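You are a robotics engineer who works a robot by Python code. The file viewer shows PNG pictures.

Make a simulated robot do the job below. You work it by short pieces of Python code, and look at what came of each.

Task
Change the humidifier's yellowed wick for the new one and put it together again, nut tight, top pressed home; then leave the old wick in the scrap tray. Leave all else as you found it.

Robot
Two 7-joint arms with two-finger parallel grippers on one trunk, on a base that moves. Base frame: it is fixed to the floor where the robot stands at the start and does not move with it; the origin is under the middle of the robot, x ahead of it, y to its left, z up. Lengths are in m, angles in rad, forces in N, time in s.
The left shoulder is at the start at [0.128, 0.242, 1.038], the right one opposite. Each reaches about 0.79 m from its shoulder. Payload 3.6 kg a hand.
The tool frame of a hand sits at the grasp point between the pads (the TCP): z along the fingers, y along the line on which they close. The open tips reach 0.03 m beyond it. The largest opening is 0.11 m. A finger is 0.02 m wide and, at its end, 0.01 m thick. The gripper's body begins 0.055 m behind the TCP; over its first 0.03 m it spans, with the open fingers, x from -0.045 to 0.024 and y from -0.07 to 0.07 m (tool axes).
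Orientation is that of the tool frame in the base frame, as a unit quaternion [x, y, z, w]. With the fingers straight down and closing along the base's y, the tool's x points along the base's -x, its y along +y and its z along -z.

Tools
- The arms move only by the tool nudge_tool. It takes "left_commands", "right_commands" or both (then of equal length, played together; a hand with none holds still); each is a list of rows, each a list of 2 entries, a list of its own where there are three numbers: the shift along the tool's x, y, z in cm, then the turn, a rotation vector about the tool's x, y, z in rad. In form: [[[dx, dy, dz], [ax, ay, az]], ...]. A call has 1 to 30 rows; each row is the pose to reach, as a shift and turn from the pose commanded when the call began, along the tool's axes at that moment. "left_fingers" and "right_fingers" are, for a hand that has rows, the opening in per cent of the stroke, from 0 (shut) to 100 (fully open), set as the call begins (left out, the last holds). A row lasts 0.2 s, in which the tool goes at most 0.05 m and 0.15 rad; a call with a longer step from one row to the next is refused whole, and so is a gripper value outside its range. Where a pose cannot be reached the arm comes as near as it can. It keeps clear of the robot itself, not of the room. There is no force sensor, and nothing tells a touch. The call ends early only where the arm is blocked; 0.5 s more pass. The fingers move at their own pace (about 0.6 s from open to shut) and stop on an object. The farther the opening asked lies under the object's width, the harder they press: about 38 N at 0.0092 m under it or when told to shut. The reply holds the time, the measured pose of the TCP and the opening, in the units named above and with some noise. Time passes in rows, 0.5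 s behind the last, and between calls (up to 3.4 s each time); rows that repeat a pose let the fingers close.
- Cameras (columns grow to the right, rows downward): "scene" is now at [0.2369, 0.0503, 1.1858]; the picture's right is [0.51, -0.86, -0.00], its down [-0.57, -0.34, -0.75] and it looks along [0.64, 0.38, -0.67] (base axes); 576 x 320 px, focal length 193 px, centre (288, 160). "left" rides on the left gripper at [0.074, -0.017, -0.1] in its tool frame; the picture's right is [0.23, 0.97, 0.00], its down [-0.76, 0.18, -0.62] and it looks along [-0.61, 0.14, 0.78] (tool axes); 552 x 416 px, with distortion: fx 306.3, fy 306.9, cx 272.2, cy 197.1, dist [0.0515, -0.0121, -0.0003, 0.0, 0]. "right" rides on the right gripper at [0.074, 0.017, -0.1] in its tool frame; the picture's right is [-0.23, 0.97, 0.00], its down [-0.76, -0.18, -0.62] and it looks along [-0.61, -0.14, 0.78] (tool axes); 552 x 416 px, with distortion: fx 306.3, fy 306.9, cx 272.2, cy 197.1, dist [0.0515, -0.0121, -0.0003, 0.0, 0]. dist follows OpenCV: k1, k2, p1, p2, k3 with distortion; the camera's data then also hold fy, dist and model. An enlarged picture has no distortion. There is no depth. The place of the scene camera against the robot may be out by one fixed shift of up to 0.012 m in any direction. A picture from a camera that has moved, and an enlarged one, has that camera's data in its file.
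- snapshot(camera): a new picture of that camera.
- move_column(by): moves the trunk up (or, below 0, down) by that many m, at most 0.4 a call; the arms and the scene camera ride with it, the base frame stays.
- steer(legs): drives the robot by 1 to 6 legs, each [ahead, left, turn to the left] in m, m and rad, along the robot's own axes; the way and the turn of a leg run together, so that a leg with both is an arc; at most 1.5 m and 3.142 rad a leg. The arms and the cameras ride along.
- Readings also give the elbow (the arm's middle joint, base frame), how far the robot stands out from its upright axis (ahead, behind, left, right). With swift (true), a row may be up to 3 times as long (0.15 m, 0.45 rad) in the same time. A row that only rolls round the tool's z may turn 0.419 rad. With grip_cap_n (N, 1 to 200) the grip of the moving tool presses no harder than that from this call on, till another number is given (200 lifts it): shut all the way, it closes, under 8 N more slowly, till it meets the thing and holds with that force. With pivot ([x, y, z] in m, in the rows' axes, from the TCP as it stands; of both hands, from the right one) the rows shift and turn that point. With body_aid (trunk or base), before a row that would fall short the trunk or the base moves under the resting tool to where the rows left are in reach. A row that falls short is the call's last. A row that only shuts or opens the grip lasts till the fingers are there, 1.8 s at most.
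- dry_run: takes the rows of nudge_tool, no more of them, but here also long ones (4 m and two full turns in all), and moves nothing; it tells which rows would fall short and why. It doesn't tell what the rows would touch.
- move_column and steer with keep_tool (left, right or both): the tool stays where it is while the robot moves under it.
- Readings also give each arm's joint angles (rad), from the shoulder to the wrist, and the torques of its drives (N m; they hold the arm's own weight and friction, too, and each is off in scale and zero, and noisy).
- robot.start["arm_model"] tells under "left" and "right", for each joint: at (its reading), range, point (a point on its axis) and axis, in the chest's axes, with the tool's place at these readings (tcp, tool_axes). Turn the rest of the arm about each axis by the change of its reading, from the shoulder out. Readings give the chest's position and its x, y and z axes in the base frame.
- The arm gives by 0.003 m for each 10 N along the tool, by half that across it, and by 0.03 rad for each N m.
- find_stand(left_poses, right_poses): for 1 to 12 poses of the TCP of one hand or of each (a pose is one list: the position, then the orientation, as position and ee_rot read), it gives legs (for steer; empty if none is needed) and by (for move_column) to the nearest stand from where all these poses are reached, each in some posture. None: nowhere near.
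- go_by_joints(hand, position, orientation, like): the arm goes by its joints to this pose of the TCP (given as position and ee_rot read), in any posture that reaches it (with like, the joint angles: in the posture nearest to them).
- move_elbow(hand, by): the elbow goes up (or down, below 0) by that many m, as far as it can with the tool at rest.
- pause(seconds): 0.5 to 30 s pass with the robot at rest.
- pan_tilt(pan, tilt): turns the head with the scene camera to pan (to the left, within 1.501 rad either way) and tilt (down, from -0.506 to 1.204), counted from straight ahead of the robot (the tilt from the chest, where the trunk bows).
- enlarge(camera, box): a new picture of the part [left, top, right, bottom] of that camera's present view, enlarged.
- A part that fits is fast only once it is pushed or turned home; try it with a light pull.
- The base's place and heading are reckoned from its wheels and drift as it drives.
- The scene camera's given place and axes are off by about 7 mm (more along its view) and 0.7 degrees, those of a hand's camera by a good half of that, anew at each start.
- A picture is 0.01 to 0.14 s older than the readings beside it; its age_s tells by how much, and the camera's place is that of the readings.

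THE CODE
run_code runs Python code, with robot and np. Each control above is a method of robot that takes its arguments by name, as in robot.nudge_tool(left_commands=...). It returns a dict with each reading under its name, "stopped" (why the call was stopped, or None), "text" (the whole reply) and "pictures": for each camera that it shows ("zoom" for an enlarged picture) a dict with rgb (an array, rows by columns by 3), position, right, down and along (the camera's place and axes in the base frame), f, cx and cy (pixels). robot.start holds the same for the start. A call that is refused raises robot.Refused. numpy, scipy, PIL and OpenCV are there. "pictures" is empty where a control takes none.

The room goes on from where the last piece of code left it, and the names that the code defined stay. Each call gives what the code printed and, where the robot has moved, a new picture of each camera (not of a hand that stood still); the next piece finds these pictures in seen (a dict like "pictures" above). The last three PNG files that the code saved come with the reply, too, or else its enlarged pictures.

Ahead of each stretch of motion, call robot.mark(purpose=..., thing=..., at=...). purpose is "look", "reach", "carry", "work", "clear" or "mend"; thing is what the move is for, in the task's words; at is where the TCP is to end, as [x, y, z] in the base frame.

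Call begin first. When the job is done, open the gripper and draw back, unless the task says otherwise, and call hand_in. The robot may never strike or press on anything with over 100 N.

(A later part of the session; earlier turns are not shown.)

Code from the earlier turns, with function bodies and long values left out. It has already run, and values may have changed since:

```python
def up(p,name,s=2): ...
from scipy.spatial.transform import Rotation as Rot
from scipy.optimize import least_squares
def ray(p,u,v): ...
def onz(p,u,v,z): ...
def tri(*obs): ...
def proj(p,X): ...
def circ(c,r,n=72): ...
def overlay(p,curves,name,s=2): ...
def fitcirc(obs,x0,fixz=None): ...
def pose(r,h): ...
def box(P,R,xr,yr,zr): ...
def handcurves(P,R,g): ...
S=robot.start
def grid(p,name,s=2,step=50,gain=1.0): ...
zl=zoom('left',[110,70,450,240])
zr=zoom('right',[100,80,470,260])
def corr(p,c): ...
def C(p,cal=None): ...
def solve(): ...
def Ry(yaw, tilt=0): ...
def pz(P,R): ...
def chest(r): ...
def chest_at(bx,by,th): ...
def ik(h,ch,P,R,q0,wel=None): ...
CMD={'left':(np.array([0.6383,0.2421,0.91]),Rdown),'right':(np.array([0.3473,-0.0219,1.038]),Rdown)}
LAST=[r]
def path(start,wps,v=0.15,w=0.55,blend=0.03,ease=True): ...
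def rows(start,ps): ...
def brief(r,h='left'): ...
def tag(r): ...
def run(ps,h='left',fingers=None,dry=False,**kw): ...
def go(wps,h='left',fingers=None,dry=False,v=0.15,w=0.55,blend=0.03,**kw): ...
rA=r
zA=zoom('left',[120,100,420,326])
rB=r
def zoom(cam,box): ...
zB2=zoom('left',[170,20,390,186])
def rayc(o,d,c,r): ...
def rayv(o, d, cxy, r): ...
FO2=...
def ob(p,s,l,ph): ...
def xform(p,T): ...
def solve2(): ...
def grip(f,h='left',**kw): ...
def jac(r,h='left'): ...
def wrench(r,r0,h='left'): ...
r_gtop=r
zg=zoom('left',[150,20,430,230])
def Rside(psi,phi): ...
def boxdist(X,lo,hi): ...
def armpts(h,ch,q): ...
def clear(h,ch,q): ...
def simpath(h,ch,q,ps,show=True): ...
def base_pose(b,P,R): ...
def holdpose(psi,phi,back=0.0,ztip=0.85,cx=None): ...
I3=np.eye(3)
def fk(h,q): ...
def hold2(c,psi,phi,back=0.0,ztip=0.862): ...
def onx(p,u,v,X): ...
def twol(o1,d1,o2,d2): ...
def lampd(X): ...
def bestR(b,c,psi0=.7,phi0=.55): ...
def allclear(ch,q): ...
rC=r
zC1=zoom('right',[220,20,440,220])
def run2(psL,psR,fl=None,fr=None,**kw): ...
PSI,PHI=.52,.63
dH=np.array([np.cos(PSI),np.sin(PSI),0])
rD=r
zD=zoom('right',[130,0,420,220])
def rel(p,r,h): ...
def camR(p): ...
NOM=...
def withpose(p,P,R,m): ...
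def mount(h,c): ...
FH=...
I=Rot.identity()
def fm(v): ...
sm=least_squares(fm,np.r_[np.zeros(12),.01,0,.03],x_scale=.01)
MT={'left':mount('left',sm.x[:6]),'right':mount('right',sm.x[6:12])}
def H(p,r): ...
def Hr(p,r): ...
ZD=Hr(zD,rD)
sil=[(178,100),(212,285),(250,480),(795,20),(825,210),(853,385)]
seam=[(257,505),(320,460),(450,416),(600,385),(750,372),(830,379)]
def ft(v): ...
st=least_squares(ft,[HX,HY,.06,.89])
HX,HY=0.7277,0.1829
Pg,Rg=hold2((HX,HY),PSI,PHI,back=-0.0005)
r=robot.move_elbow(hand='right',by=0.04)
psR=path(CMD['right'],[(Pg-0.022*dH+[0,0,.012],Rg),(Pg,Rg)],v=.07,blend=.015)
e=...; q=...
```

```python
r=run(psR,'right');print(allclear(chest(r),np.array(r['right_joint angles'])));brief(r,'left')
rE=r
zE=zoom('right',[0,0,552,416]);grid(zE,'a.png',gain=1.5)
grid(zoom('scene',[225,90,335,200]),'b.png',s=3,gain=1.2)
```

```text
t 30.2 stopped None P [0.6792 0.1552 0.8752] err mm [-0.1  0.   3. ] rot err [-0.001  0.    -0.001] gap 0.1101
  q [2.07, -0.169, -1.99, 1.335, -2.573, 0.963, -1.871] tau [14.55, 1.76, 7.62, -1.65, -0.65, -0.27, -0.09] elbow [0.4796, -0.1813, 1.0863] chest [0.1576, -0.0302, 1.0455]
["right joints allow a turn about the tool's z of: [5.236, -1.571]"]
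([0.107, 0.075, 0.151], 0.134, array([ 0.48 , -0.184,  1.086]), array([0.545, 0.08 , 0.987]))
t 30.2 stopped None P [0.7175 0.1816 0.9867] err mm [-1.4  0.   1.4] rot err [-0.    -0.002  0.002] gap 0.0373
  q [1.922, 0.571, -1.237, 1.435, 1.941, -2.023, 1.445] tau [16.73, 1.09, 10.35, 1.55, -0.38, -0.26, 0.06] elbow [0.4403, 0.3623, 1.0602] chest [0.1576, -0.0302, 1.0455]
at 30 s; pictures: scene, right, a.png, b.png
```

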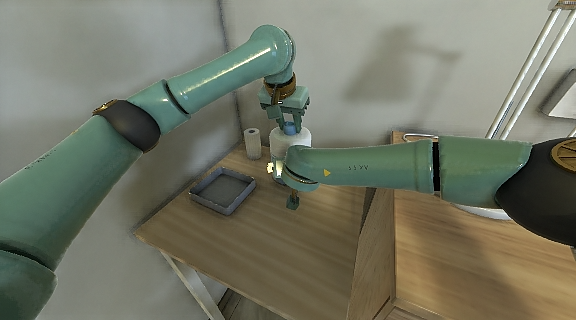

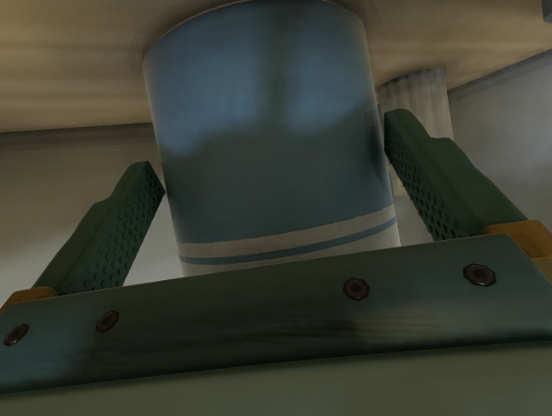

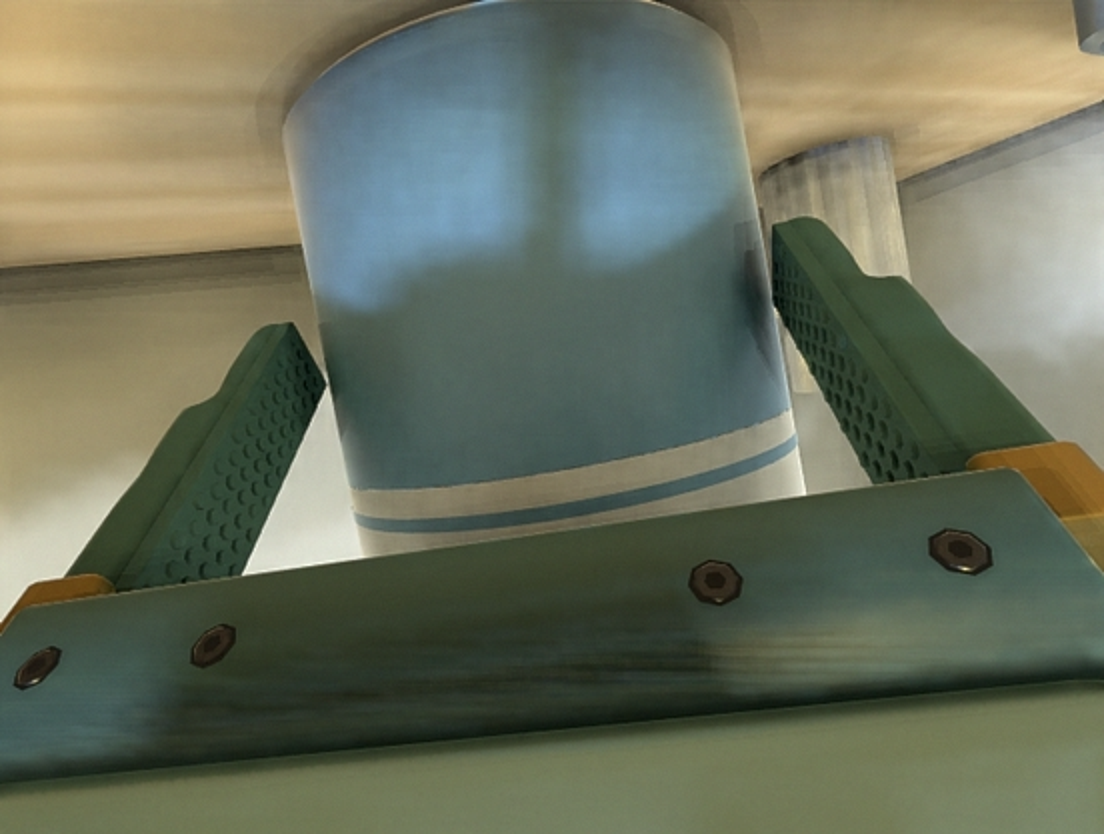

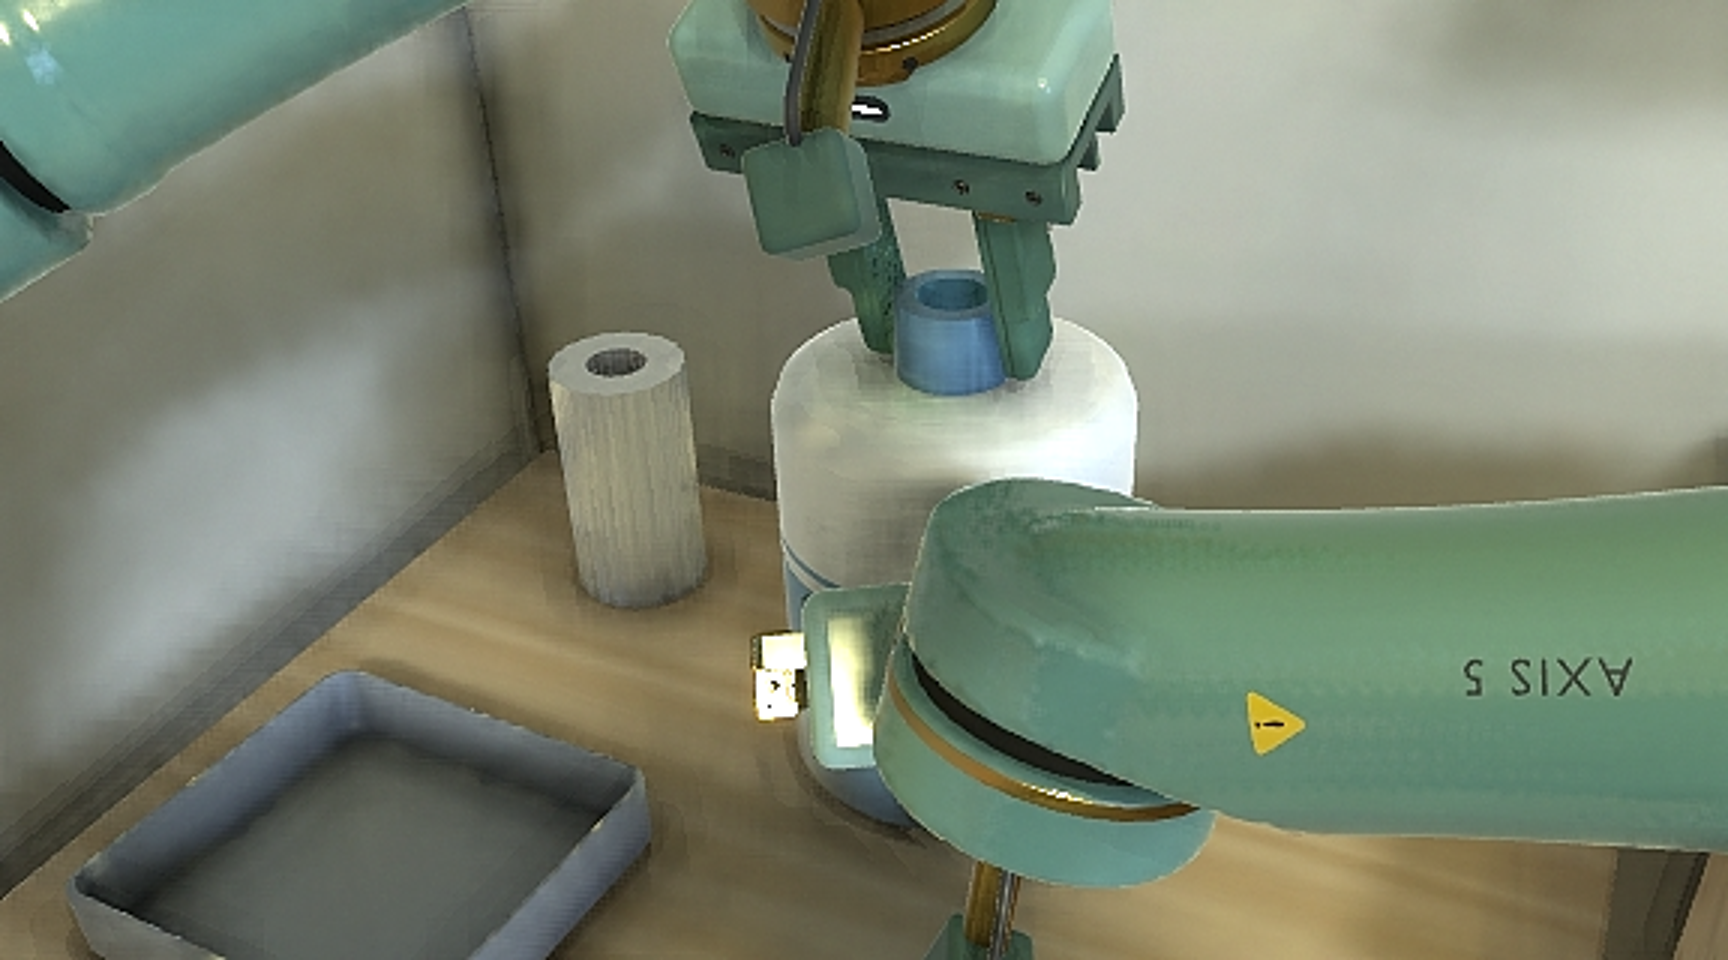

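```python
r=grip(0,'right');brief(r,'left');rF=r
zF=zoom('right',[0,0,552,416])
if r['right_finger_gap']>0.103:
    G_top=CMD['left'][0].copy();R_top=CMD['left'][1]
    robot.mark(purpose='work',thing="humidifier's top",at=list(G_top+[0,0,.015]))
    r=go([(G_top+[0,0,.015],R_top)],v=0.02);brief(r,'right')
    print(wrench(r,rF),wrench(r,rF,'right'))
grid(zF,'c.png',gain=1.5)
grid(zoom('right',[0,0,552,416]),'a.png',gain=1.5)
grid(zoom('scene',[225,90,335,200]),'b.png',s=3,gain=1.2)
```

```text
t 31.1 stopped None P [0.6789 0.1572 0.874 ] err mm [-0.4  2.   1.8] rot err [-0.001  0.002 -0.001] gap 0.1066
  q [2.072, -0.164, -1.99, 1.342, -2.571, 0.96, -1.873] tau [15.1, 2.93, 7.42, -2.83, -1.01, -0.34, 0.01] elbow [0.477, -0.1866, 1.0861] chest [0.1574, -0.0302, 1.0455]
["right joints allow a turn about the tool's z of: [5.236, -1.571]"]
t 31.1 stopped None P [0.719  0.1841 0.9866] err mm [0.1 2.5 1.3] rot err [ 0.001 -0.008  0.006] gap 0.0373
  q [1.922, 0.571, -1.237, 1.436, 1.934, -2.021, 1.443] tau [16.55, 0.1, 10.48, 1.77, 0.14, -0.05, 0.07] elbow [0.4431, 0.3639, 1.0628] chest [0.1574, -0.0302, 1.0455]
t 32.9 stopped None P [0.7173 0.1833 1.002 ] err mm [-1.6  1.7  1.7] rot err [-0.    -0.004  0.002] gap 0.0373
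  q [1.957, 0.56, -1.239, 1.412, 1.977, -2.053, 1.449] tau [16.27, -0.02, 10.24, 1.34, -0.4, -0.07, 0.1] elbow [0.4404, 0.3606, 1.075] chest [0.1573, -0.0301, 1.0455]
["left joints allow a turn about the tool's z of: [4.712, -1.745]"]
t 32.9 stopped None P [0.6794 0.1569 0.8738] err mm [0.1 1.7 1.6] rot err [ 0.004 -0.006 -0.002] gap 0.1036
  q [2.068, -0.166, -1.991, 1.342, -2.585, 0.963, -1.861] tau [15.44, 2.98, 7.53, -1.97, -0.93, -0.18, -0.04] elbow [0.477, -0.1866, 1.0861] chest [0.1573, -0.0301, 1.0455]
[ 3.4548 -0.5501 -0.8643  0.1882 -0.1196  0.1117] [-4.2565 -3.863   1.7232  0.0925 -0.1742  0.0772]
at 33 s; pictures: scene, right, left, c.png, a.png, b.png
```

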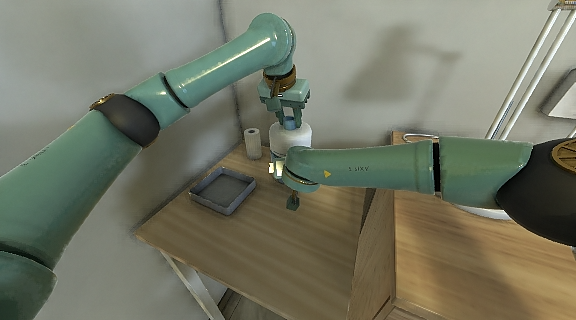

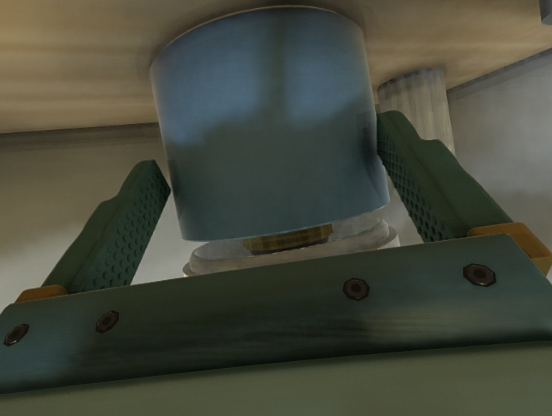

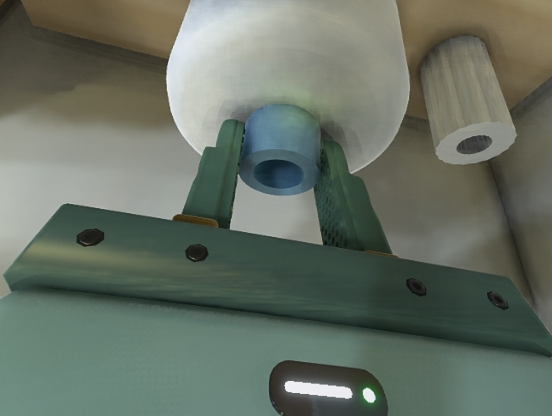

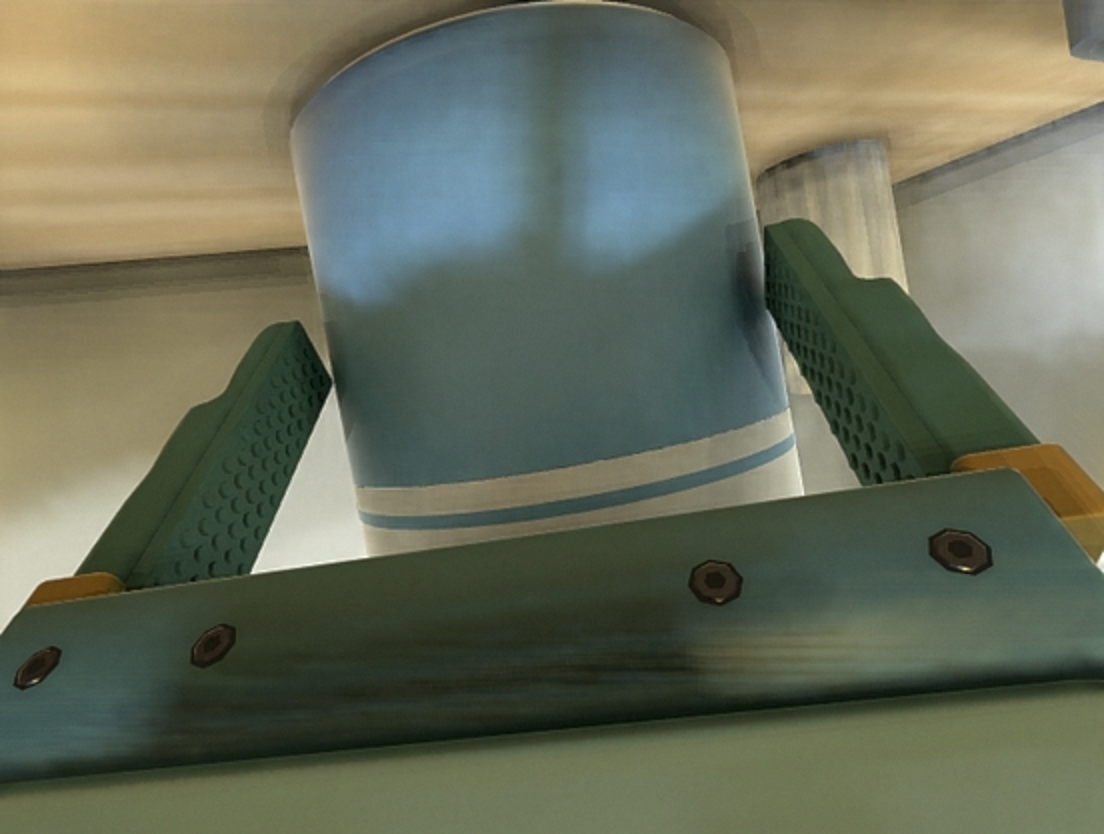

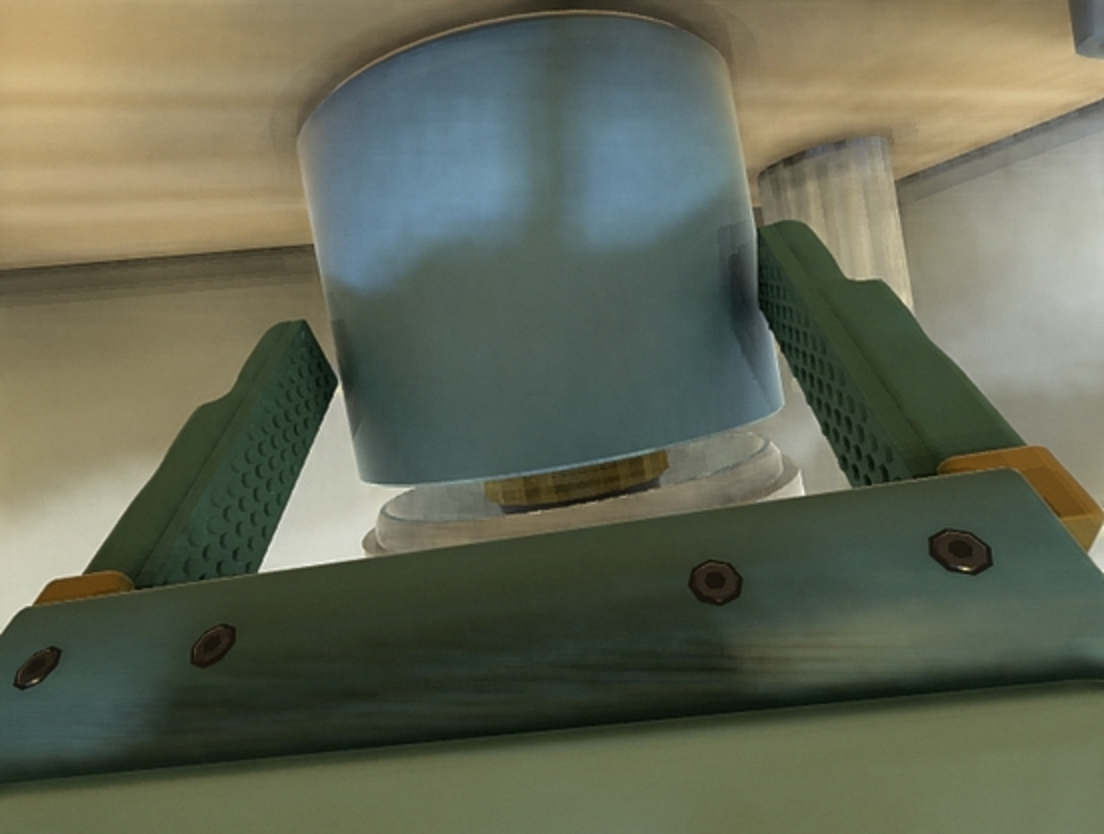

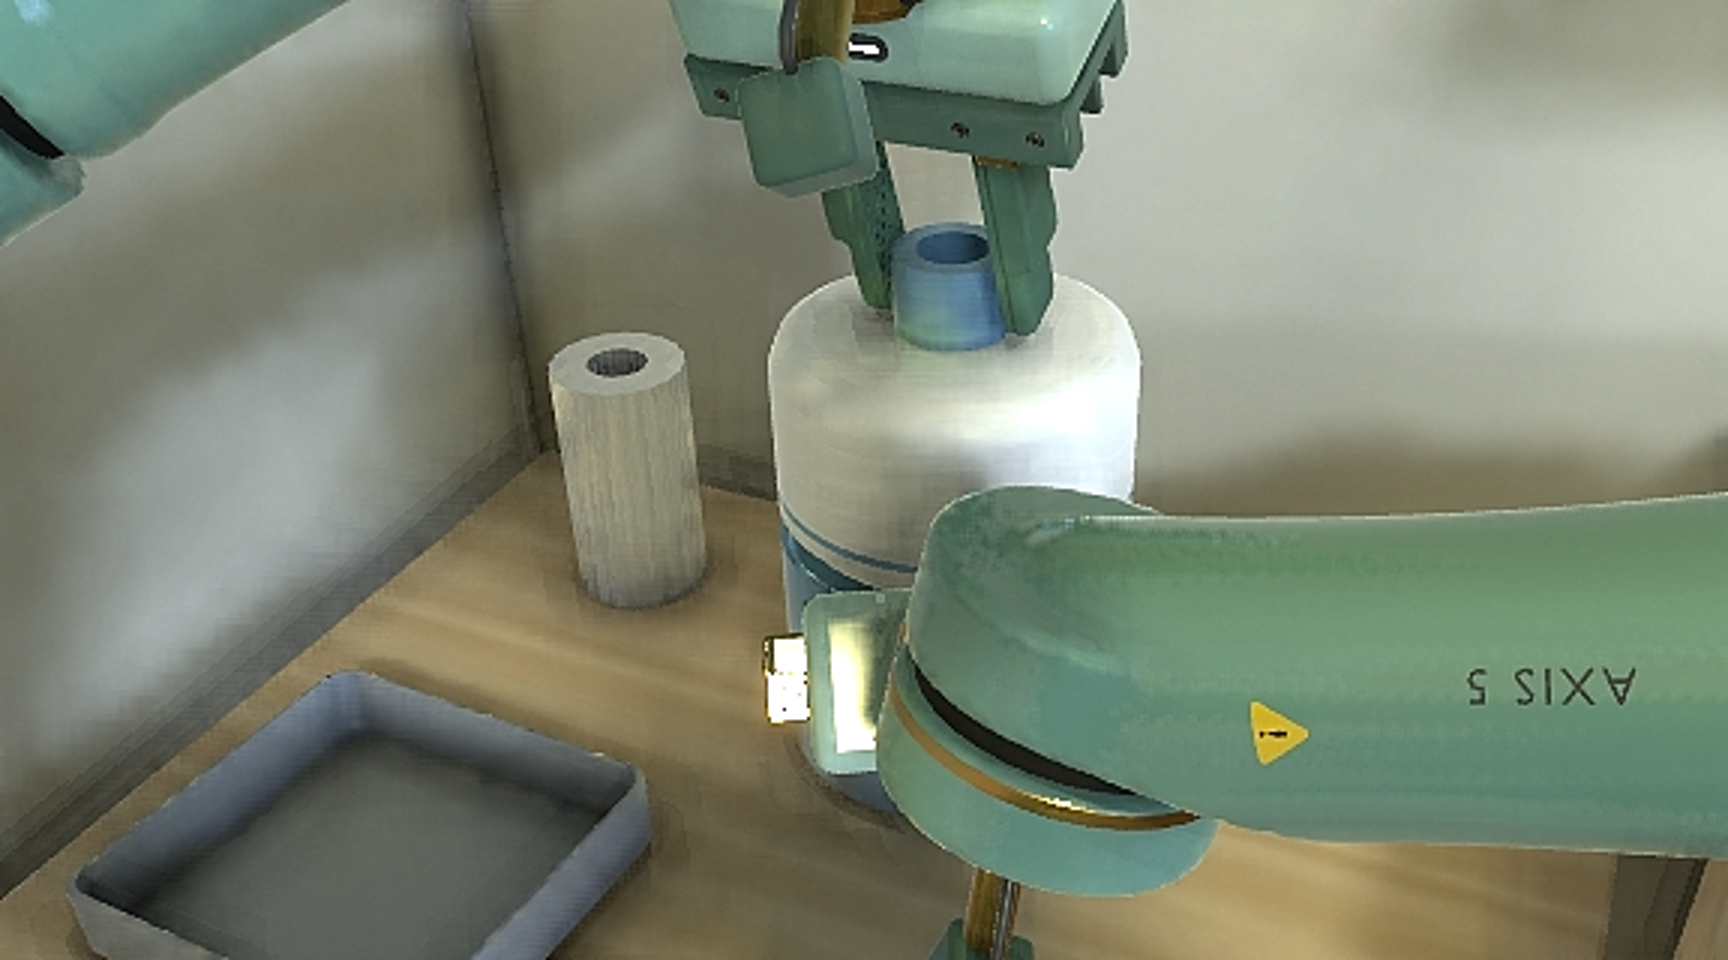

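```python
rG=r
zG=zoom('right',[0,0,552,416]);grid(zG,'a.png',gain=1.5)
zG2=zoom('right',[160,170,420,300]);grid(zG2,'b.png',gain=1.8)
print(zG['position'],zG['age_s'])
```

```text
[0.562  0.1071 0.8731] 0.044
at 33 s; pictures: a.png, b.png
```

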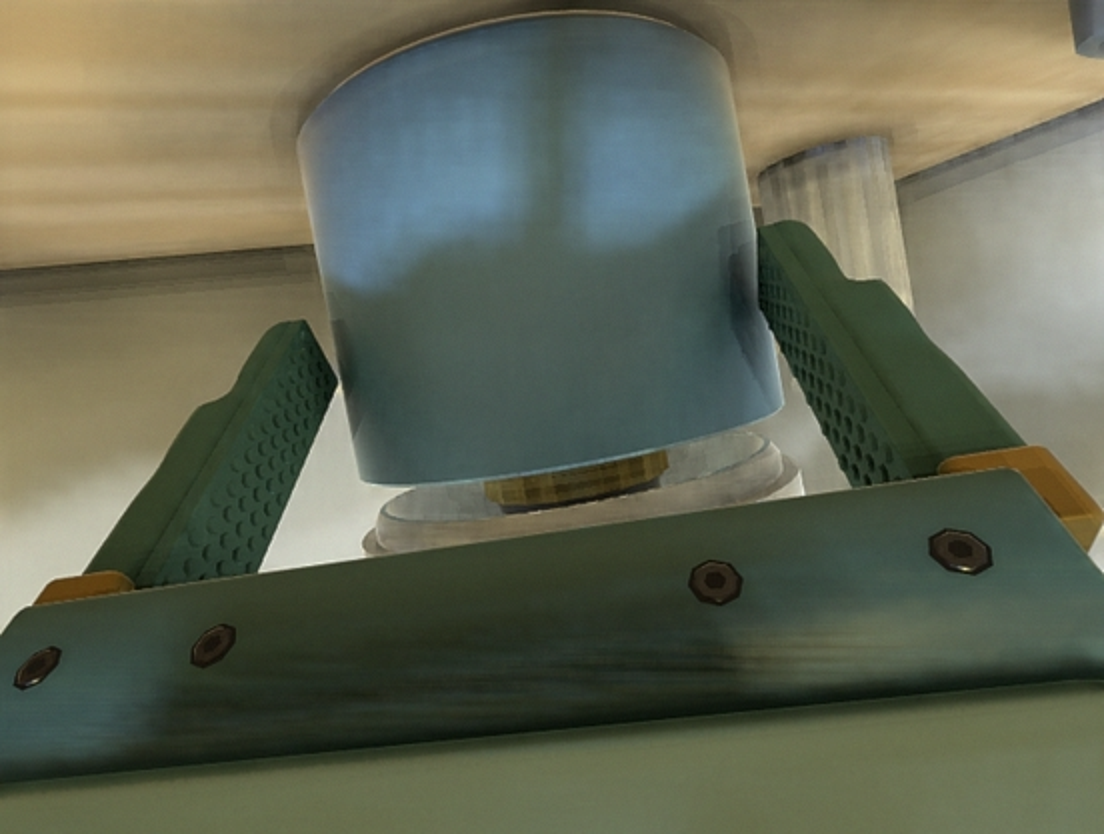

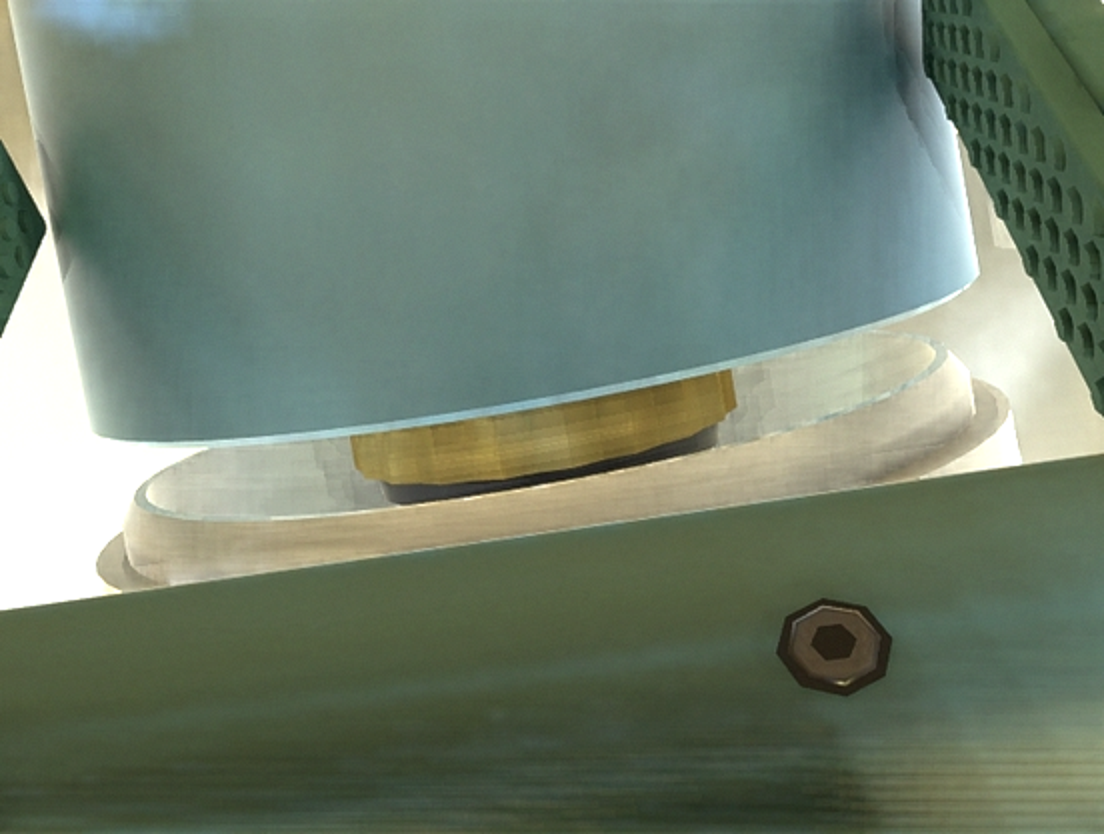

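```python
from scipy.spatial import cKDTree
def boxpts(xr,yr,zr,s=0.008):
    g=[np.linspace(a,b,max(2,int((b-a)/s)+1)) for a,b in (xr,yr,zr)]
    return np.array(np.meshgrid(*g)).reshape(3,-1).T
def spheres(h,ch,q,g):
    a=armpts(h,ch,q);p,Rm,_=fk(h,q);R=ch[1]@Rm;P=a[3];sy=-1 if h=='left' else 1
    loc=np.vstack([boxpts((-.045,.024),(-.06,.06),(-.085,-.055)),boxpts((-.03,.028),(-.06,.06),(-.108,-.085)),
      boxpts((-.012,.012),(g/2,g/2+.016),(-.07,.03)),boxpts((-.012,.012),(-g/2-.016,-g/2),(-.07,.03)),
      boxpts((.058,.098),(sy*.017-.018,sy*.017+.018),(-.13,-.085))])
    X=[P+loc@R.T];rad=[np.zeros(len(loc))];t=np.linspace(0,1,20)[:,None]
    X.append(P+np.outer(np.linspace(-.125,-.19,6),R[:,2]));rad.append(np.r_[.04,.04,.045,.048,.05,.05])
    X.append(a[2]*(1-t)+a[1]*t);rad.append(np.linspace(.038,.05,20))
    X.append(a[1]*(1-t)+a[0]*t);rad.append(np.full(20,.058))
    return np.vstack(X),np.concatenate(rad)
def armgap(ch,qL,gL,qRr,gR=.11):
    A_,ra=spheres('left',ch,qL,gL);B_,rb=spheres('right',ch,qRr,gR)
    from scipy.spatial.distance import cdist
    D=cdist(A_,B_)-ra[:,None]-rb[None];i,j=np.unravel_index(D.argmin(),D.shape)
    return round(float(D[i,j]),3),np.round(A_[i],2)
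def simL(ps,g,show=1):
    r=LAST[0];ch=chest(r);q=np.array(r['left_joint angles']);qr=np.array(r['right_joint angles']);out=[]
    for k,(P,R) in enumerate(ps):
        q,e,el=ik('left',ch,P,R,q);ag=armgap(ch,q,g,qr);out.append((q,e,el,ag))
        if show and (k%show==0 or k==len(ps)-1):print(k,np.round(P,3),np.round(q,2),'e',round(e,1),'el',np.round(el,3),'gap',*ag)
    return out
for spot,yaw in [((.775,.02),0),((.775,.02),-.25),((.775,.02),.2),((.78,.04),0),((.78,.01),-.15)]:
    Rz=Rot.from_euler('z',yaw);Rs=Rz*R_top;off=Rz.apply([-.0074,0,0]);Ps=np.array([spot[0],spot[1],0.905])+off
    ps=path(CMD['left'],[(G_top+[0,0,.09],R_top),(Ps+[0,0,.17],Rs),(Ps,Rs)],v=.25)
    print(spot,yaw);o=simL(ps,.037,0);print('  min gap',min(a[3][0] for a in o),'maxe',max(a[1] for a in o),np.round(o[-1][2],3),o[-1][3]);run(ps,dry=True)
```

```text
(0.775, 0.02) 0
  min gap -0.0 maxe 7.214926037479601e-05 [0.482 0.214 1.042] (-0.0, array([0.57, 0.13, 1.06]))
11 rows; every row is in reach
(0.775, 0.02) -0.25
  min gap 0.005 maxe 6.46770311237125e-05 [0.482 0.228 1.031] (0.005, array([0.58, 0.14, 1.05]))
11 rows; every row is in reach
(0.775, 0.02) 0.2
  min gap -0.004 maxe 0.00010571793752510093 [0.482 0.198 1.051] (-0.004, array([0.57, 0.12, 1.06]))
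11 rows; every row is in reach
(0.78, 0.04) 0
  min gap 0.009 maxe 5.809849048689345e-05 [0.482 0.228 1.04 ] (0.009, array([0.58, 0.14, 1.06]))
10 rows; every row is in reach
(0.78, 0.01) -0.15
  min gap -0.002 maxe 9.608797626012236e-05 [0.482 0.209 1.039] (-0.002, array([0.57, 0.13, 1.06]))
11 rows; every row is in reach
at 33 s; pictures: scene
```

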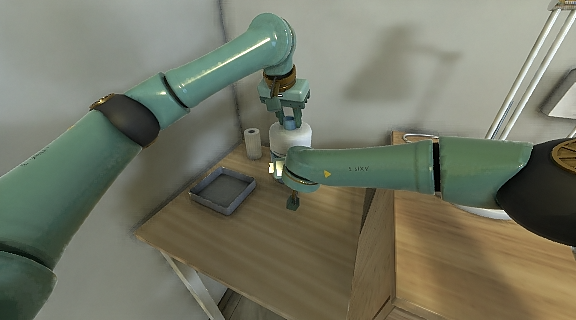

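```python
def ike(h,ch,P,R,q0,zel):
    c,A=ch;Rt=R.as_matrix()
    def f(q):
        p,Rm,pts=fk(h,q)
        return list((c+A@p-P)*1000)+list(150*(A@Rm@Rt.T-I3).ravel())+[((c+A@pts[3])[2]-zel)*100]
    s=least_squares(f,q0);p,Rm,pts=fk(h,s.x);return s.x,np.linalg.norm(s.fun[:12]),c+A@pts[3]
ch=chest(LAST[0]);qL=np.array(LAST[0]['left_joint angles']);qr=np.array(LAST[0]['right_joint angles'])
for nm,P,R in [('now',G_top+[0,0,.015],R_top),('lift',G_top+[0,0,.09],R_top),('set',np.array([.7706,.035,.905]),Ry(-.15,.4)),('nut',np.array([.731,.185,.945]),Ry(0)),('nut up',np.array([.731,.185,.99]),Ry(0)),('nutspot',np.array([.69,.29,.835]),Ry(0)),
   ('wick',np.array([.731,.185,.91]),Ry(0,.2)),('wick up',np.array([.731,.185,1.06]),Ry(0,.2)),('new',np.array([.773,.345,.905]),Ry(0.2,.3)),('old',np.array([.69,.37,.905]),Ry(0.3,.2)),('tray',np.array([.58,.31,.91]),Ry(0.3,.2))]:
    print(nm)
    for ze in (1.05,1.12,1.17,1.22):
        q,e,el=ike('left',ch,P,R,qL,ze);print('  ',np.round(q,2),round(e,1),np.round(el,3),*armgap(ch,q,.05,qr))
```

```text
now
   [ 1.87  0.52 -1.1   1.4   1.94 -2.17  1.48] 0.0 [0.448 0.353 1.05 ] 0.049 [0.6  0.15 1.04]
   [ 2.18  0.58 -1.6   1.4   2.06 -1.76  1.33] 0.0 [0.429 0.367 1.12 ] 0.049 [0.6  0.15 1.04]
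   [ 2.4   0.54 -1.97  1.4   2.18 -1.49  1.21] 0.0 [0.414 0.357 1.17 ] 0.049 [0.6  0.15 1.04]
   [ 2.61  0.42 -2.34  1.4   2.38 -1.21  1.02] 0.0 [0.398 0.326 1.22 ] 0.049 [0.6  0.15 1.04]
lift
   [ 1.84  0.3  -0.66  1.24  2.13 -2.84  1.79] 0.0 [0.471 0.296 1.05 ] 0.106 [0.6  0.15 1.12]
   [ 2.13  0.49 -1.27  1.24  2.13 -2.15  1.43] 0.0 [0.442 0.342 1.12 ] 0.106 [0.6  0.15 1.12]
   [ 2.36  0.51 -1.69  1.24  2.26 -1.83  1.27] 0.0 [0.42  0.346 1.17 ] 0.106 [0.6  0.15 1.12]
   [ 2.59  0.44 -2.12  1.24  2.45 -1.53  1.08] 0.0 [0.397 0.328 1.22 ] 0.106 [0.6  0.15 1.12]
set
   [ 1.9   0.14 -1.46  0.99  1.77 -1.63  1.17] 0.0 [0.481 0.236 1.05 ] 0.011 [0.65 0.05 0.95]
   [ 2.18  0.09 -2.05  0.99  2.17 -1.25  1.04] 0.0 [0.472 0.223 1.12 ] 0.011 [0.65 0.05 0.95]
   [ 2.4  -0.12 -2.65  0.99  2.8  -0.92  0.7 ] 0.0 [0.45  0.167 1.17 ] 0.011 [0.65 0.05 0.95]
   [ 2.45 -0.28 -2.96  1.    3.27 -0.85  0.43] 0.6 [0.437 0.128 1.179] 0.011 [0.64 0.06 0.95]
nut
   [ 1.87  0.29 -1.11  0.85  2.19 -2.45  1.42] 0.0 [0.473 0.286 1.05 ] 0.046 [0.72 0.14 0.91]
   [ 2.17  0.31 -1.9   0.85  2.56 -1.93  1.09] 0.0 [0.462 0.29  1.12 ] 0.046 [0.72 0.14 0.91]
   [ 2.39  0.15 -2.57  0.85  3.05 -1.63  0.78] 0.0 [0.451 0.251 1.17 ] 0.046 [0.72 0.14 0.91]
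   [ 2.46 -0.06 -3.1   0.86  3.59 -1.53  0.5 ] 0.6 [0.446 0.199 1.186] 0.046 [0.72 0.14 0.92]
nut up
   [ 1.85  0.16 -0.69  0.75  2.41 -3.14  1.91] 0.1 [0.479 0.252 1.053] 0.051 [0.72 0.14 0.96]
   [ 2.15  0.28 -1.64  0.75  2.52 -2.2   1.22] 0.0 [0.464 0.28  1.12 ] 0.051 [0.72 0.14 0.96]
   [ 2.38  0.18 -2.36  0.75  2.98 -1.86  0.9 ] 0.0 [0.45  0.256 1.17 ] 0.051 [0.72 0.14 0.96]
   [ 2.49 -0.06 -3.1   0.76  3.66 -1.7   0.57] 0.6 [0.441 0.199 1.194] 0.051 [0.72 0.14 0.96]
nutspot
   [ 1.93  0.69 -1.73  1.21  2.21 -1.78  1.03] 0.0 [0.422 0.396 1.05 ] 0.016 [0.67 0.23 0.89]
   [ 2.25  0.56 -2.35  1.21  2.5  -1.4   0.78] 0.0 [0.428 0.369 1.12 ] 0.016 [0.67 0.23 0.89]
   [ 2.42  0.28 -2.92  1.21  3.03 -1.12  0.39] 0.0 [0.44  0.301 1.17 ] 0.016 [0.67 0.23 0.89]
   [ 2.43  0.1  -3.21  1.21  3.43 -1.06  0.14] 0.5 [0.447 0.254 1.179] 0.016 [0.67 0.23 0.89]
wick
   [ 1.9   0.49 -1.41  1.2   2.02 -1.92  1.29] 0.0 [0.454 0.341 1.05 ] 0.014 [0.62 0.18 0.97]
   [ 2.19  0.46 -1.96  1.2   2.25 -1.54  1.11] 0.0 [0.446 0.334 1.12 ] 0.014 [0.62 0.18 0.97]
   [ 2.39  0.33 -2.39  1.2   2.53 -1.26  0.91] 0.0 [0.439 0.303 1.17 ] 0.014 [0.62 0.18 0.97]
   [ 2.56 -0.06 -3.09  1.2   3.39 -0.99  0.32] 0.1 [0.429 0.199 1.214] 0.014 [0.62 0.18 0.97]
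wick up
   [ 1.91  0.2  -0.66  0.92  2.39 -3.14  1.97] 0.3 [0.476 0.266 1.072] 0.1 [0.73 0.14 1.03]
   [ 2.11  0.34 -1.24  0.91  2.27 -2.37  1.41] 0.0 [0.459 0.299 1.12 ] 0.101 [0.73 0.14 1.03]
   [ 2.34  0.36 -1.78  0.91  2.5  -1.99  1.17] 0.0 [0.439 0.302 1.17 ] 0.101 [0.73 0.14 1.03]
   [ 2.57  0.23 -2.39  0.92  2.89 -1.67  0.88] 0.0 [0.418 0.272 1.22 ] 0.101 [0.73 0.14 1.03]
new
   [ 1.9   0.62 -1.43  0.91  1.89 -1.73  0.99] 0.0 [0.434 0.378 1.05 ] 0.095 [0.66 0.29 0.96]
   [ 2.23  0.55 -2.24  0.91  2.36 -1.33  0.8 ] 0.0 [0.432 0.362 1.12 ] 0.095 [0.66 0.29 0.96]
   [ 2.41  0.17 -3.24  0.91  3.42 -1.03  0.25] 0.0 [0.447 0.274 1.17 ] 0.095 [0.66 0.29 0.96]
   [ 2.41  0.16 -3.24  0.92  3.42 -1.02  0.25] 0.8 [0.447 0.274 1.171] 0.095 [0.66 0.29 0.96]
old
   [ 1.91  0.89 -1.45  1.32  2.04 -1.9   1.3 ] 0.0 [0.38  0.443 1.05 ] 0.1 [0.69 0.33 0.88]
   [ 2.3   0.84 -2.11  1.32  2.22 -1.52  1.13] 0.0 [0.376 0.433 1.12 ] 0.1 [0.69 0.33 0.88]
   [ 2.52  0.69 -2.55  1.32  2.43 -1.25  0.95] 0.0 [0.379 0.404 1.17 ] 0.1 [0.69 0.33 0.88]
   [ 2.64  0.37 -3.08  1.32  2.98 -0.96  0.52] 0.0 [0.396 0.33  1.22 ] 0.1 [0.69 0.33 0.88]
tray
   [ 1.92  1.11 -1.43  1.93  2.13 -2.    1.74] 0.0 [0.325 0.483 1.05 ] 0.067 [0.61 0.25 0.97]
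   [ 2.44  1.06 -2.09  1.93  2.12 -1.64  1.58] 0.0 [0.317 0.476 1.12 ] 0.067 [0.61 0.25 0.97]
   [ 2.7   0.94 -2.45  1.93  2.16 -1.39  1.46] 0.0 [0.313 0.458 1.17 ] 0.067 [0.61 0.25 0.97]
   [ 2.87  0.76 -2.74  1.93  2.24 -1.12  1.3 ] 0.0 [0.314 0.423 1.22 ] 0.067 [0.61 0.25 0.97]
at 33 s; pictures: none, as the robot has not moved
```

```python
robot.mark(purpose='carry',thing="humidifier's top",at=[0.771,0.02,0.905])
r=run2(path(CMD['left'],[(G_top+[0,0,.09],R_top)],v=.08),[CMD['right']],fr=100)
r=robot.move_elbow(hand='left',by=0.06);brief(r);LAST[0]=r;rH=r
zH=zoom('scene',[245,95,335,185]);grid(zH,'a.png',s=3,gain=1.2)
zH2=zoom('right',[0,0,552,416]);grid(zH2,'b.png',gain=1.5)
```

```text
t 34.6 stopped None P [0.7187 0.1819 1.076 ] err mm [-0.2  0.3  0.7] rot err [-0.    -0.004  0.002] gap 0.0373
  q [2.119, 0.494, -1.248, 1.257, 2.131, -2.178, 1.45] tau [15.67, 0.24, 9.08, 1.15, -0.38, -0.05, 0.17] elbow [0.4401, 0.3419, 1.1168] chest [0.1574, -0.0301, 1.0455]
t 34.6 stopped None P [0.6799 0.156  0.8734] err mm [0.6 0.8 1.2] rot err [ 0.002 -0.002 -0.002] gap 0.11
  q [2.068, -0.168, -1.99, 1.337, -2.58, 0.96, -1.866] tau [14.91, 2.6, 7.46, -1.46, -0.61, -0.2, -0.06] elbow [0.4786, -0.1864, 1.0831] chest [0.1574, -0.0301, 1.0455]
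t 35.9 stopped None P [0.7178 0.1821 1.0766] err mm [-1.1  0.5  1.3] rot err [-0.    -0.004  0.002] gap 0.0373
  q [2.395, 0.513, -1.737, 1.255, 2.274, -1.799, 1.258] tau [14.4, -0.46, 9.11, -0.86, -0.28, 0.0, 0.09] elbow [0.4176, 0.3466, 1.1762] chest [0.1577, -0.0299, 1.0454]
at 36 s; pictures: scene, right, left, a.png, b.png
```

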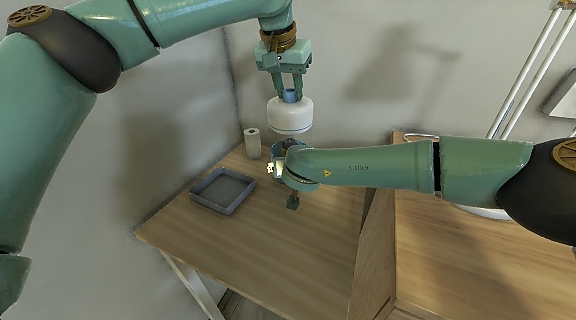

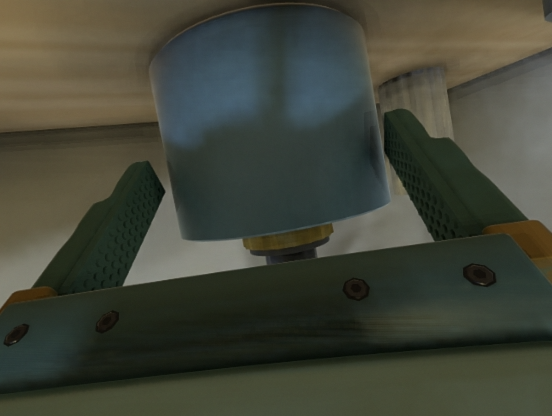

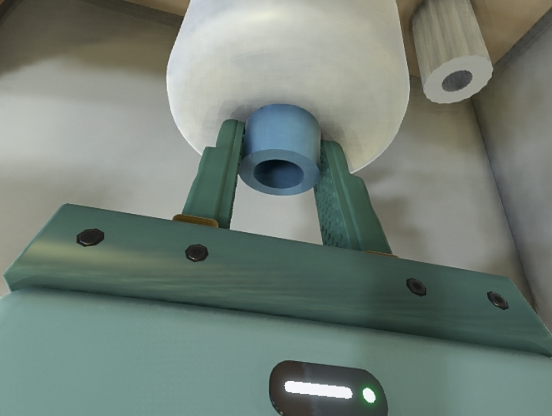

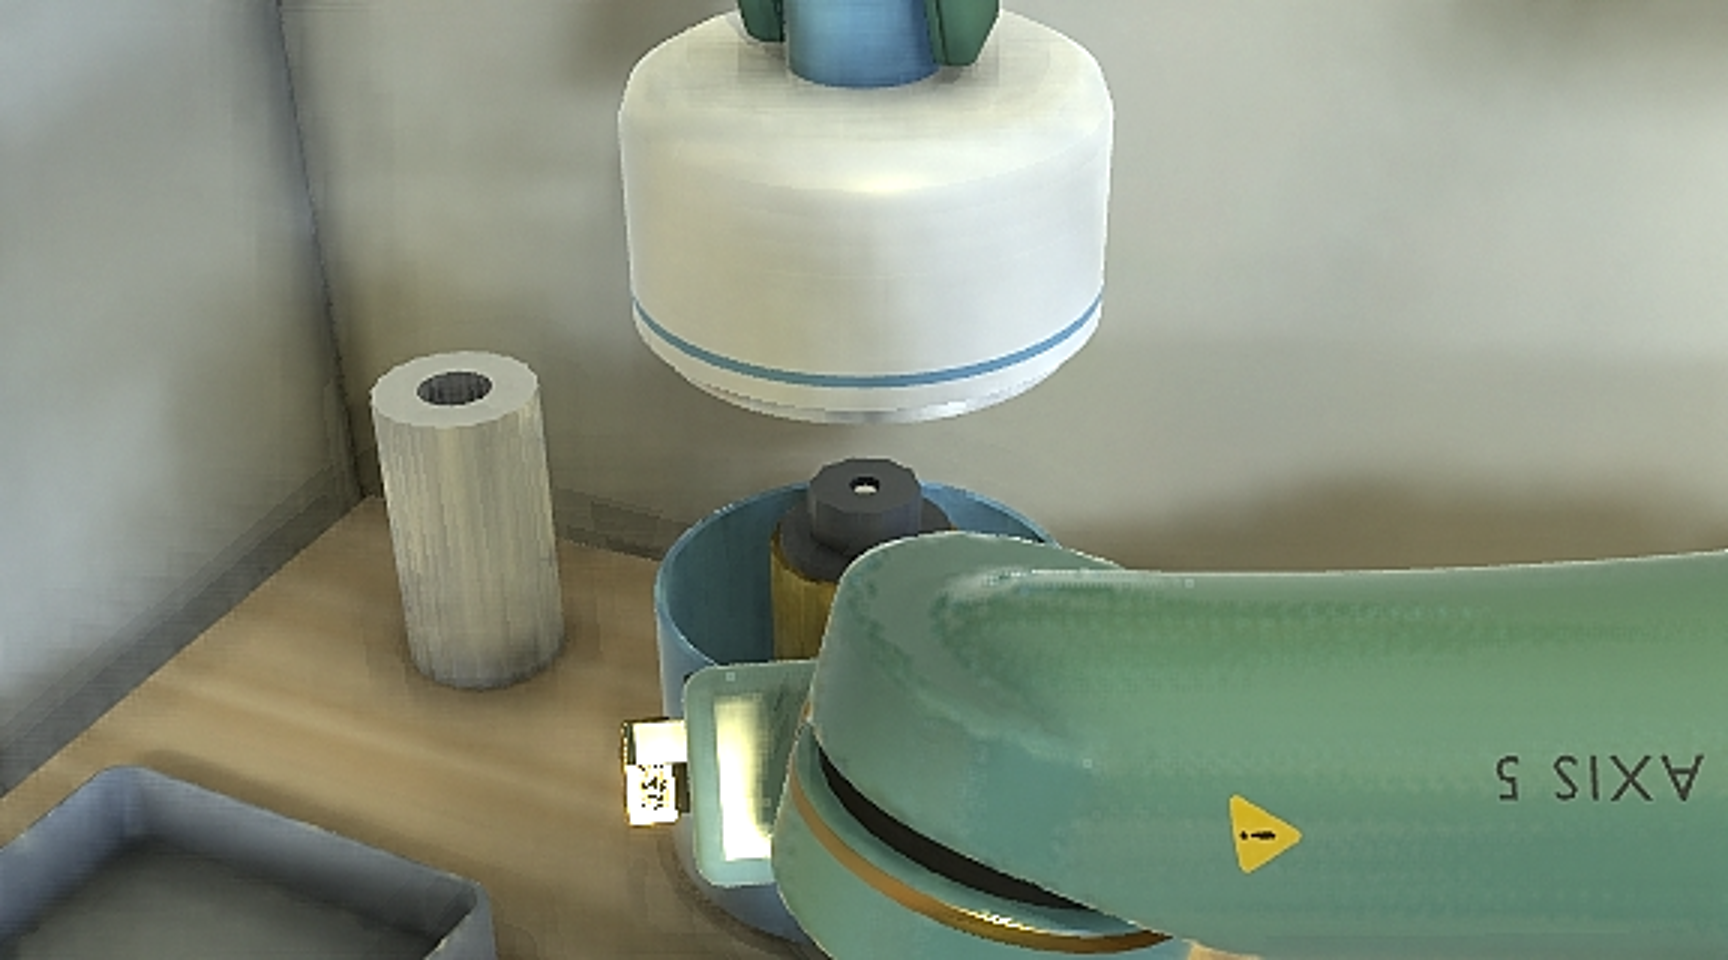

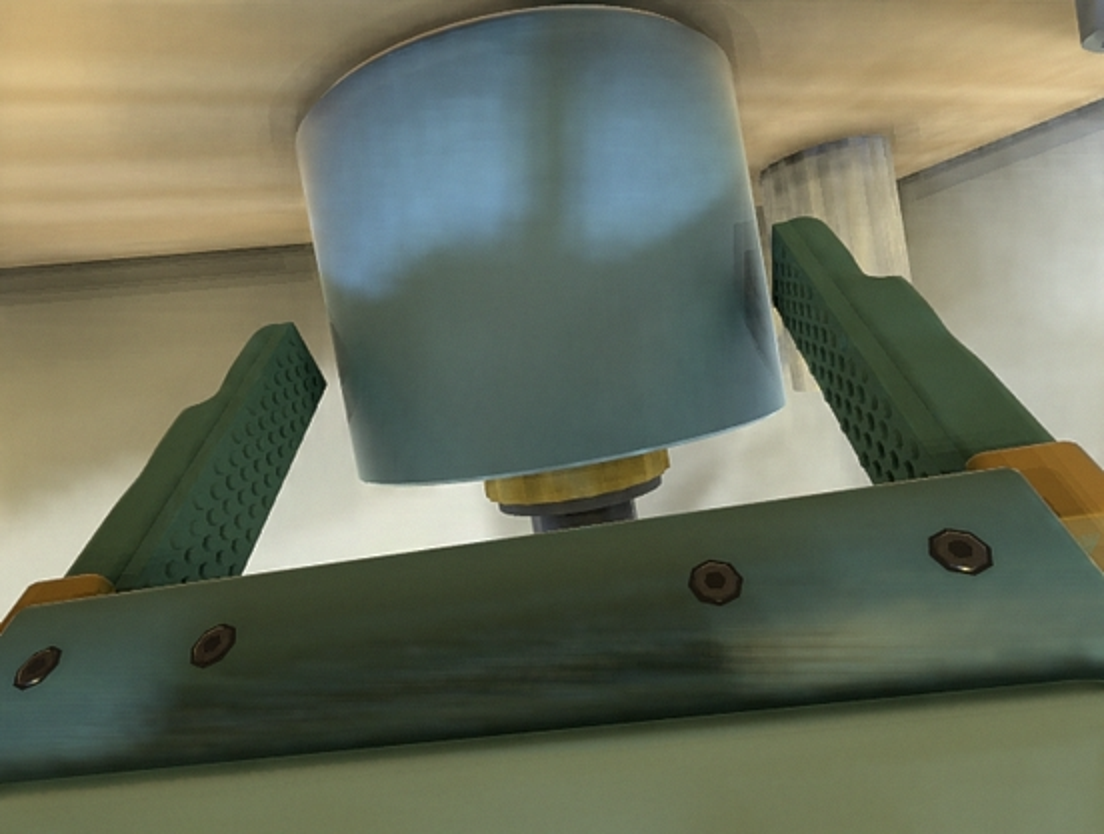

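```python
ZG2=Hr(zG2,rG)
def fitc(obs,x0,fix={},sil=[]):
    def f(v):
        r=[rayc(*ray(p,u,w),np.array([v[0],v[1],v[3]]),v[2])*1000 for p,u,w in obs]+[rayv(*ray(p,u,w),v[:2],v[2])*1000 for p,u,w in sil]
        return r+[(v[k]-a)*1000/s for k,(a,s) in fix.items()]
    s=least_squares(f,x0,x_scale=.01);return np.round(s.x,4),np.round(s.fun,1)
def pl(p,s,l): return [(p,u/s,v/s) for u,v in l]
a=fitc(pl(ZG2,2,[(96,565),(110,590),(120,533),(1008,405),(985,380),(990,435)]),[.726,.183,.06,.905],{2:(.0603,.1)});print('seam',a)
print('lip',fitc(pl(ZG2,2,[(135,495),(200,521),(330,515),(750,441),(900,390),(946,355),(900,332),(200,448)]),[.726,.183,.055,.895],{0:(a[0][0],.5),1:(a[0][1],.5)}))
ZH=C(zH);ZH2=Hr(zH2,rH)
print('scene seam',fitc(pl(ZH,3,[(634,315),(690,374),(780,403),(870,412),(960,402),(1045,370),(1100,312)]),[.726,.183,.06,.98],{2:(.0603,.1)}))
print('scene lip',fitc(pl(ZH,3,[(700,385),(780,413),(870,423),(960,413),(1025,386)]),[.726,.183,.055,.97],{0:(.726,1),1:(.183,1)}))
print('tank R',fitc(pl(ZH2,2,[(362,481),(420,485),(560,471),(700,440),(783,405)]),[.73,.185,.06,.89],{2:(.0603,.1)},pl(ZH2,2,[(300,160),(358,470),(735,100),(780,380)])))
tk=pl(ZH,3,[(655,600),(675,545),(740,500),(800,483),(930,482),(1000,504),(1055,542),(690,660)])
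print('tank S',fitc(tk,[.73,.185,.06,.89],{2:(.0603,.1)}))
nt=pl(ZH,3,[(807,486),(822,467),(850,459),(880,459),(908,468),(921,486),(908,504),(880,513),(850,513),(820,504)])
print('nut top',fitc(nt,[.73,.185,.015,.93],{0:(.731,1),1:(.185,1)}))
print('flange',fitc(pl(ZH2,2,[(499,511),(530,515),(600,506),(662,485)]),[.73,.185,.024,.91],{0:(.731,1),1:(.185,1)}))
print('wick top',fitc(pl(ZH2,2,[(487,497),(520,504),(600,494),(668,466)]),[.73,.185,.027,.91],{0:(.731,1),1:(.185,1)}))
grid(zoom('scene',[278,132,308,160]),'a.png',s=3,gain=1.8)
```

```text
seam (array([0.7289, 0.1848, 0.0603, 0.9062]), array([ 0. ,  0.5, -0.6,  0. ,  0.5, -0.6, -0. ]))
lip (array([0.7289, 0.1848, 0.054 , 0.8989]), array([ 0.1,  0.3, -0.2, -0.4, -0.3,  0.2, -0.1, -0.5,  0. , -0. ]))
scene seam (array([0.7323, 0.1856, 0.0603, 0.9745]), array([ 0.1, -0.4,  0.1,  0.6,  0.3, -0.7,  0.2, -0. ]))
scene lip (array([0.726 , 0.1831, 0.0511, 0.9697]), array([ 0.2, -0.3,  0.1,  0.3, -0.2, -0. ,  0.1]))
tank R (array([0.7344, 0.187 , 0.0603, 0.8906]), array([-0.2, -0.3,  0.3, -0.1, -0.2,  0. ,  0.2,  0.3, -0.1, -0. ]))
tank S (array([0.7329, 0.1865, 0.0603, 0.8875]), array([-0.4, -0.4,  0.2,  0.4,  0.5, -0.1, -0.3,  0.6, -0. ]))
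nut top (array([0.731 , 0.185 , 0.4939, 1.2009]), array([0., 0., 0., 0., 0., 0., 0., 0., 0., 0., 0., 0.]))
flange (array([0.7309, 0.1853, 0.0248, 0.9063]), array([-0.3, -0. , -0. ,  0.3, -0.1,  0.3]))
wick top (array([0.7307, 0.185 , 0.0468, 0.9133]), array([ 3.5, -2. , -4.3,  3.4, -0.3,  0. ]))
at 36 s; pictures: a.png
```

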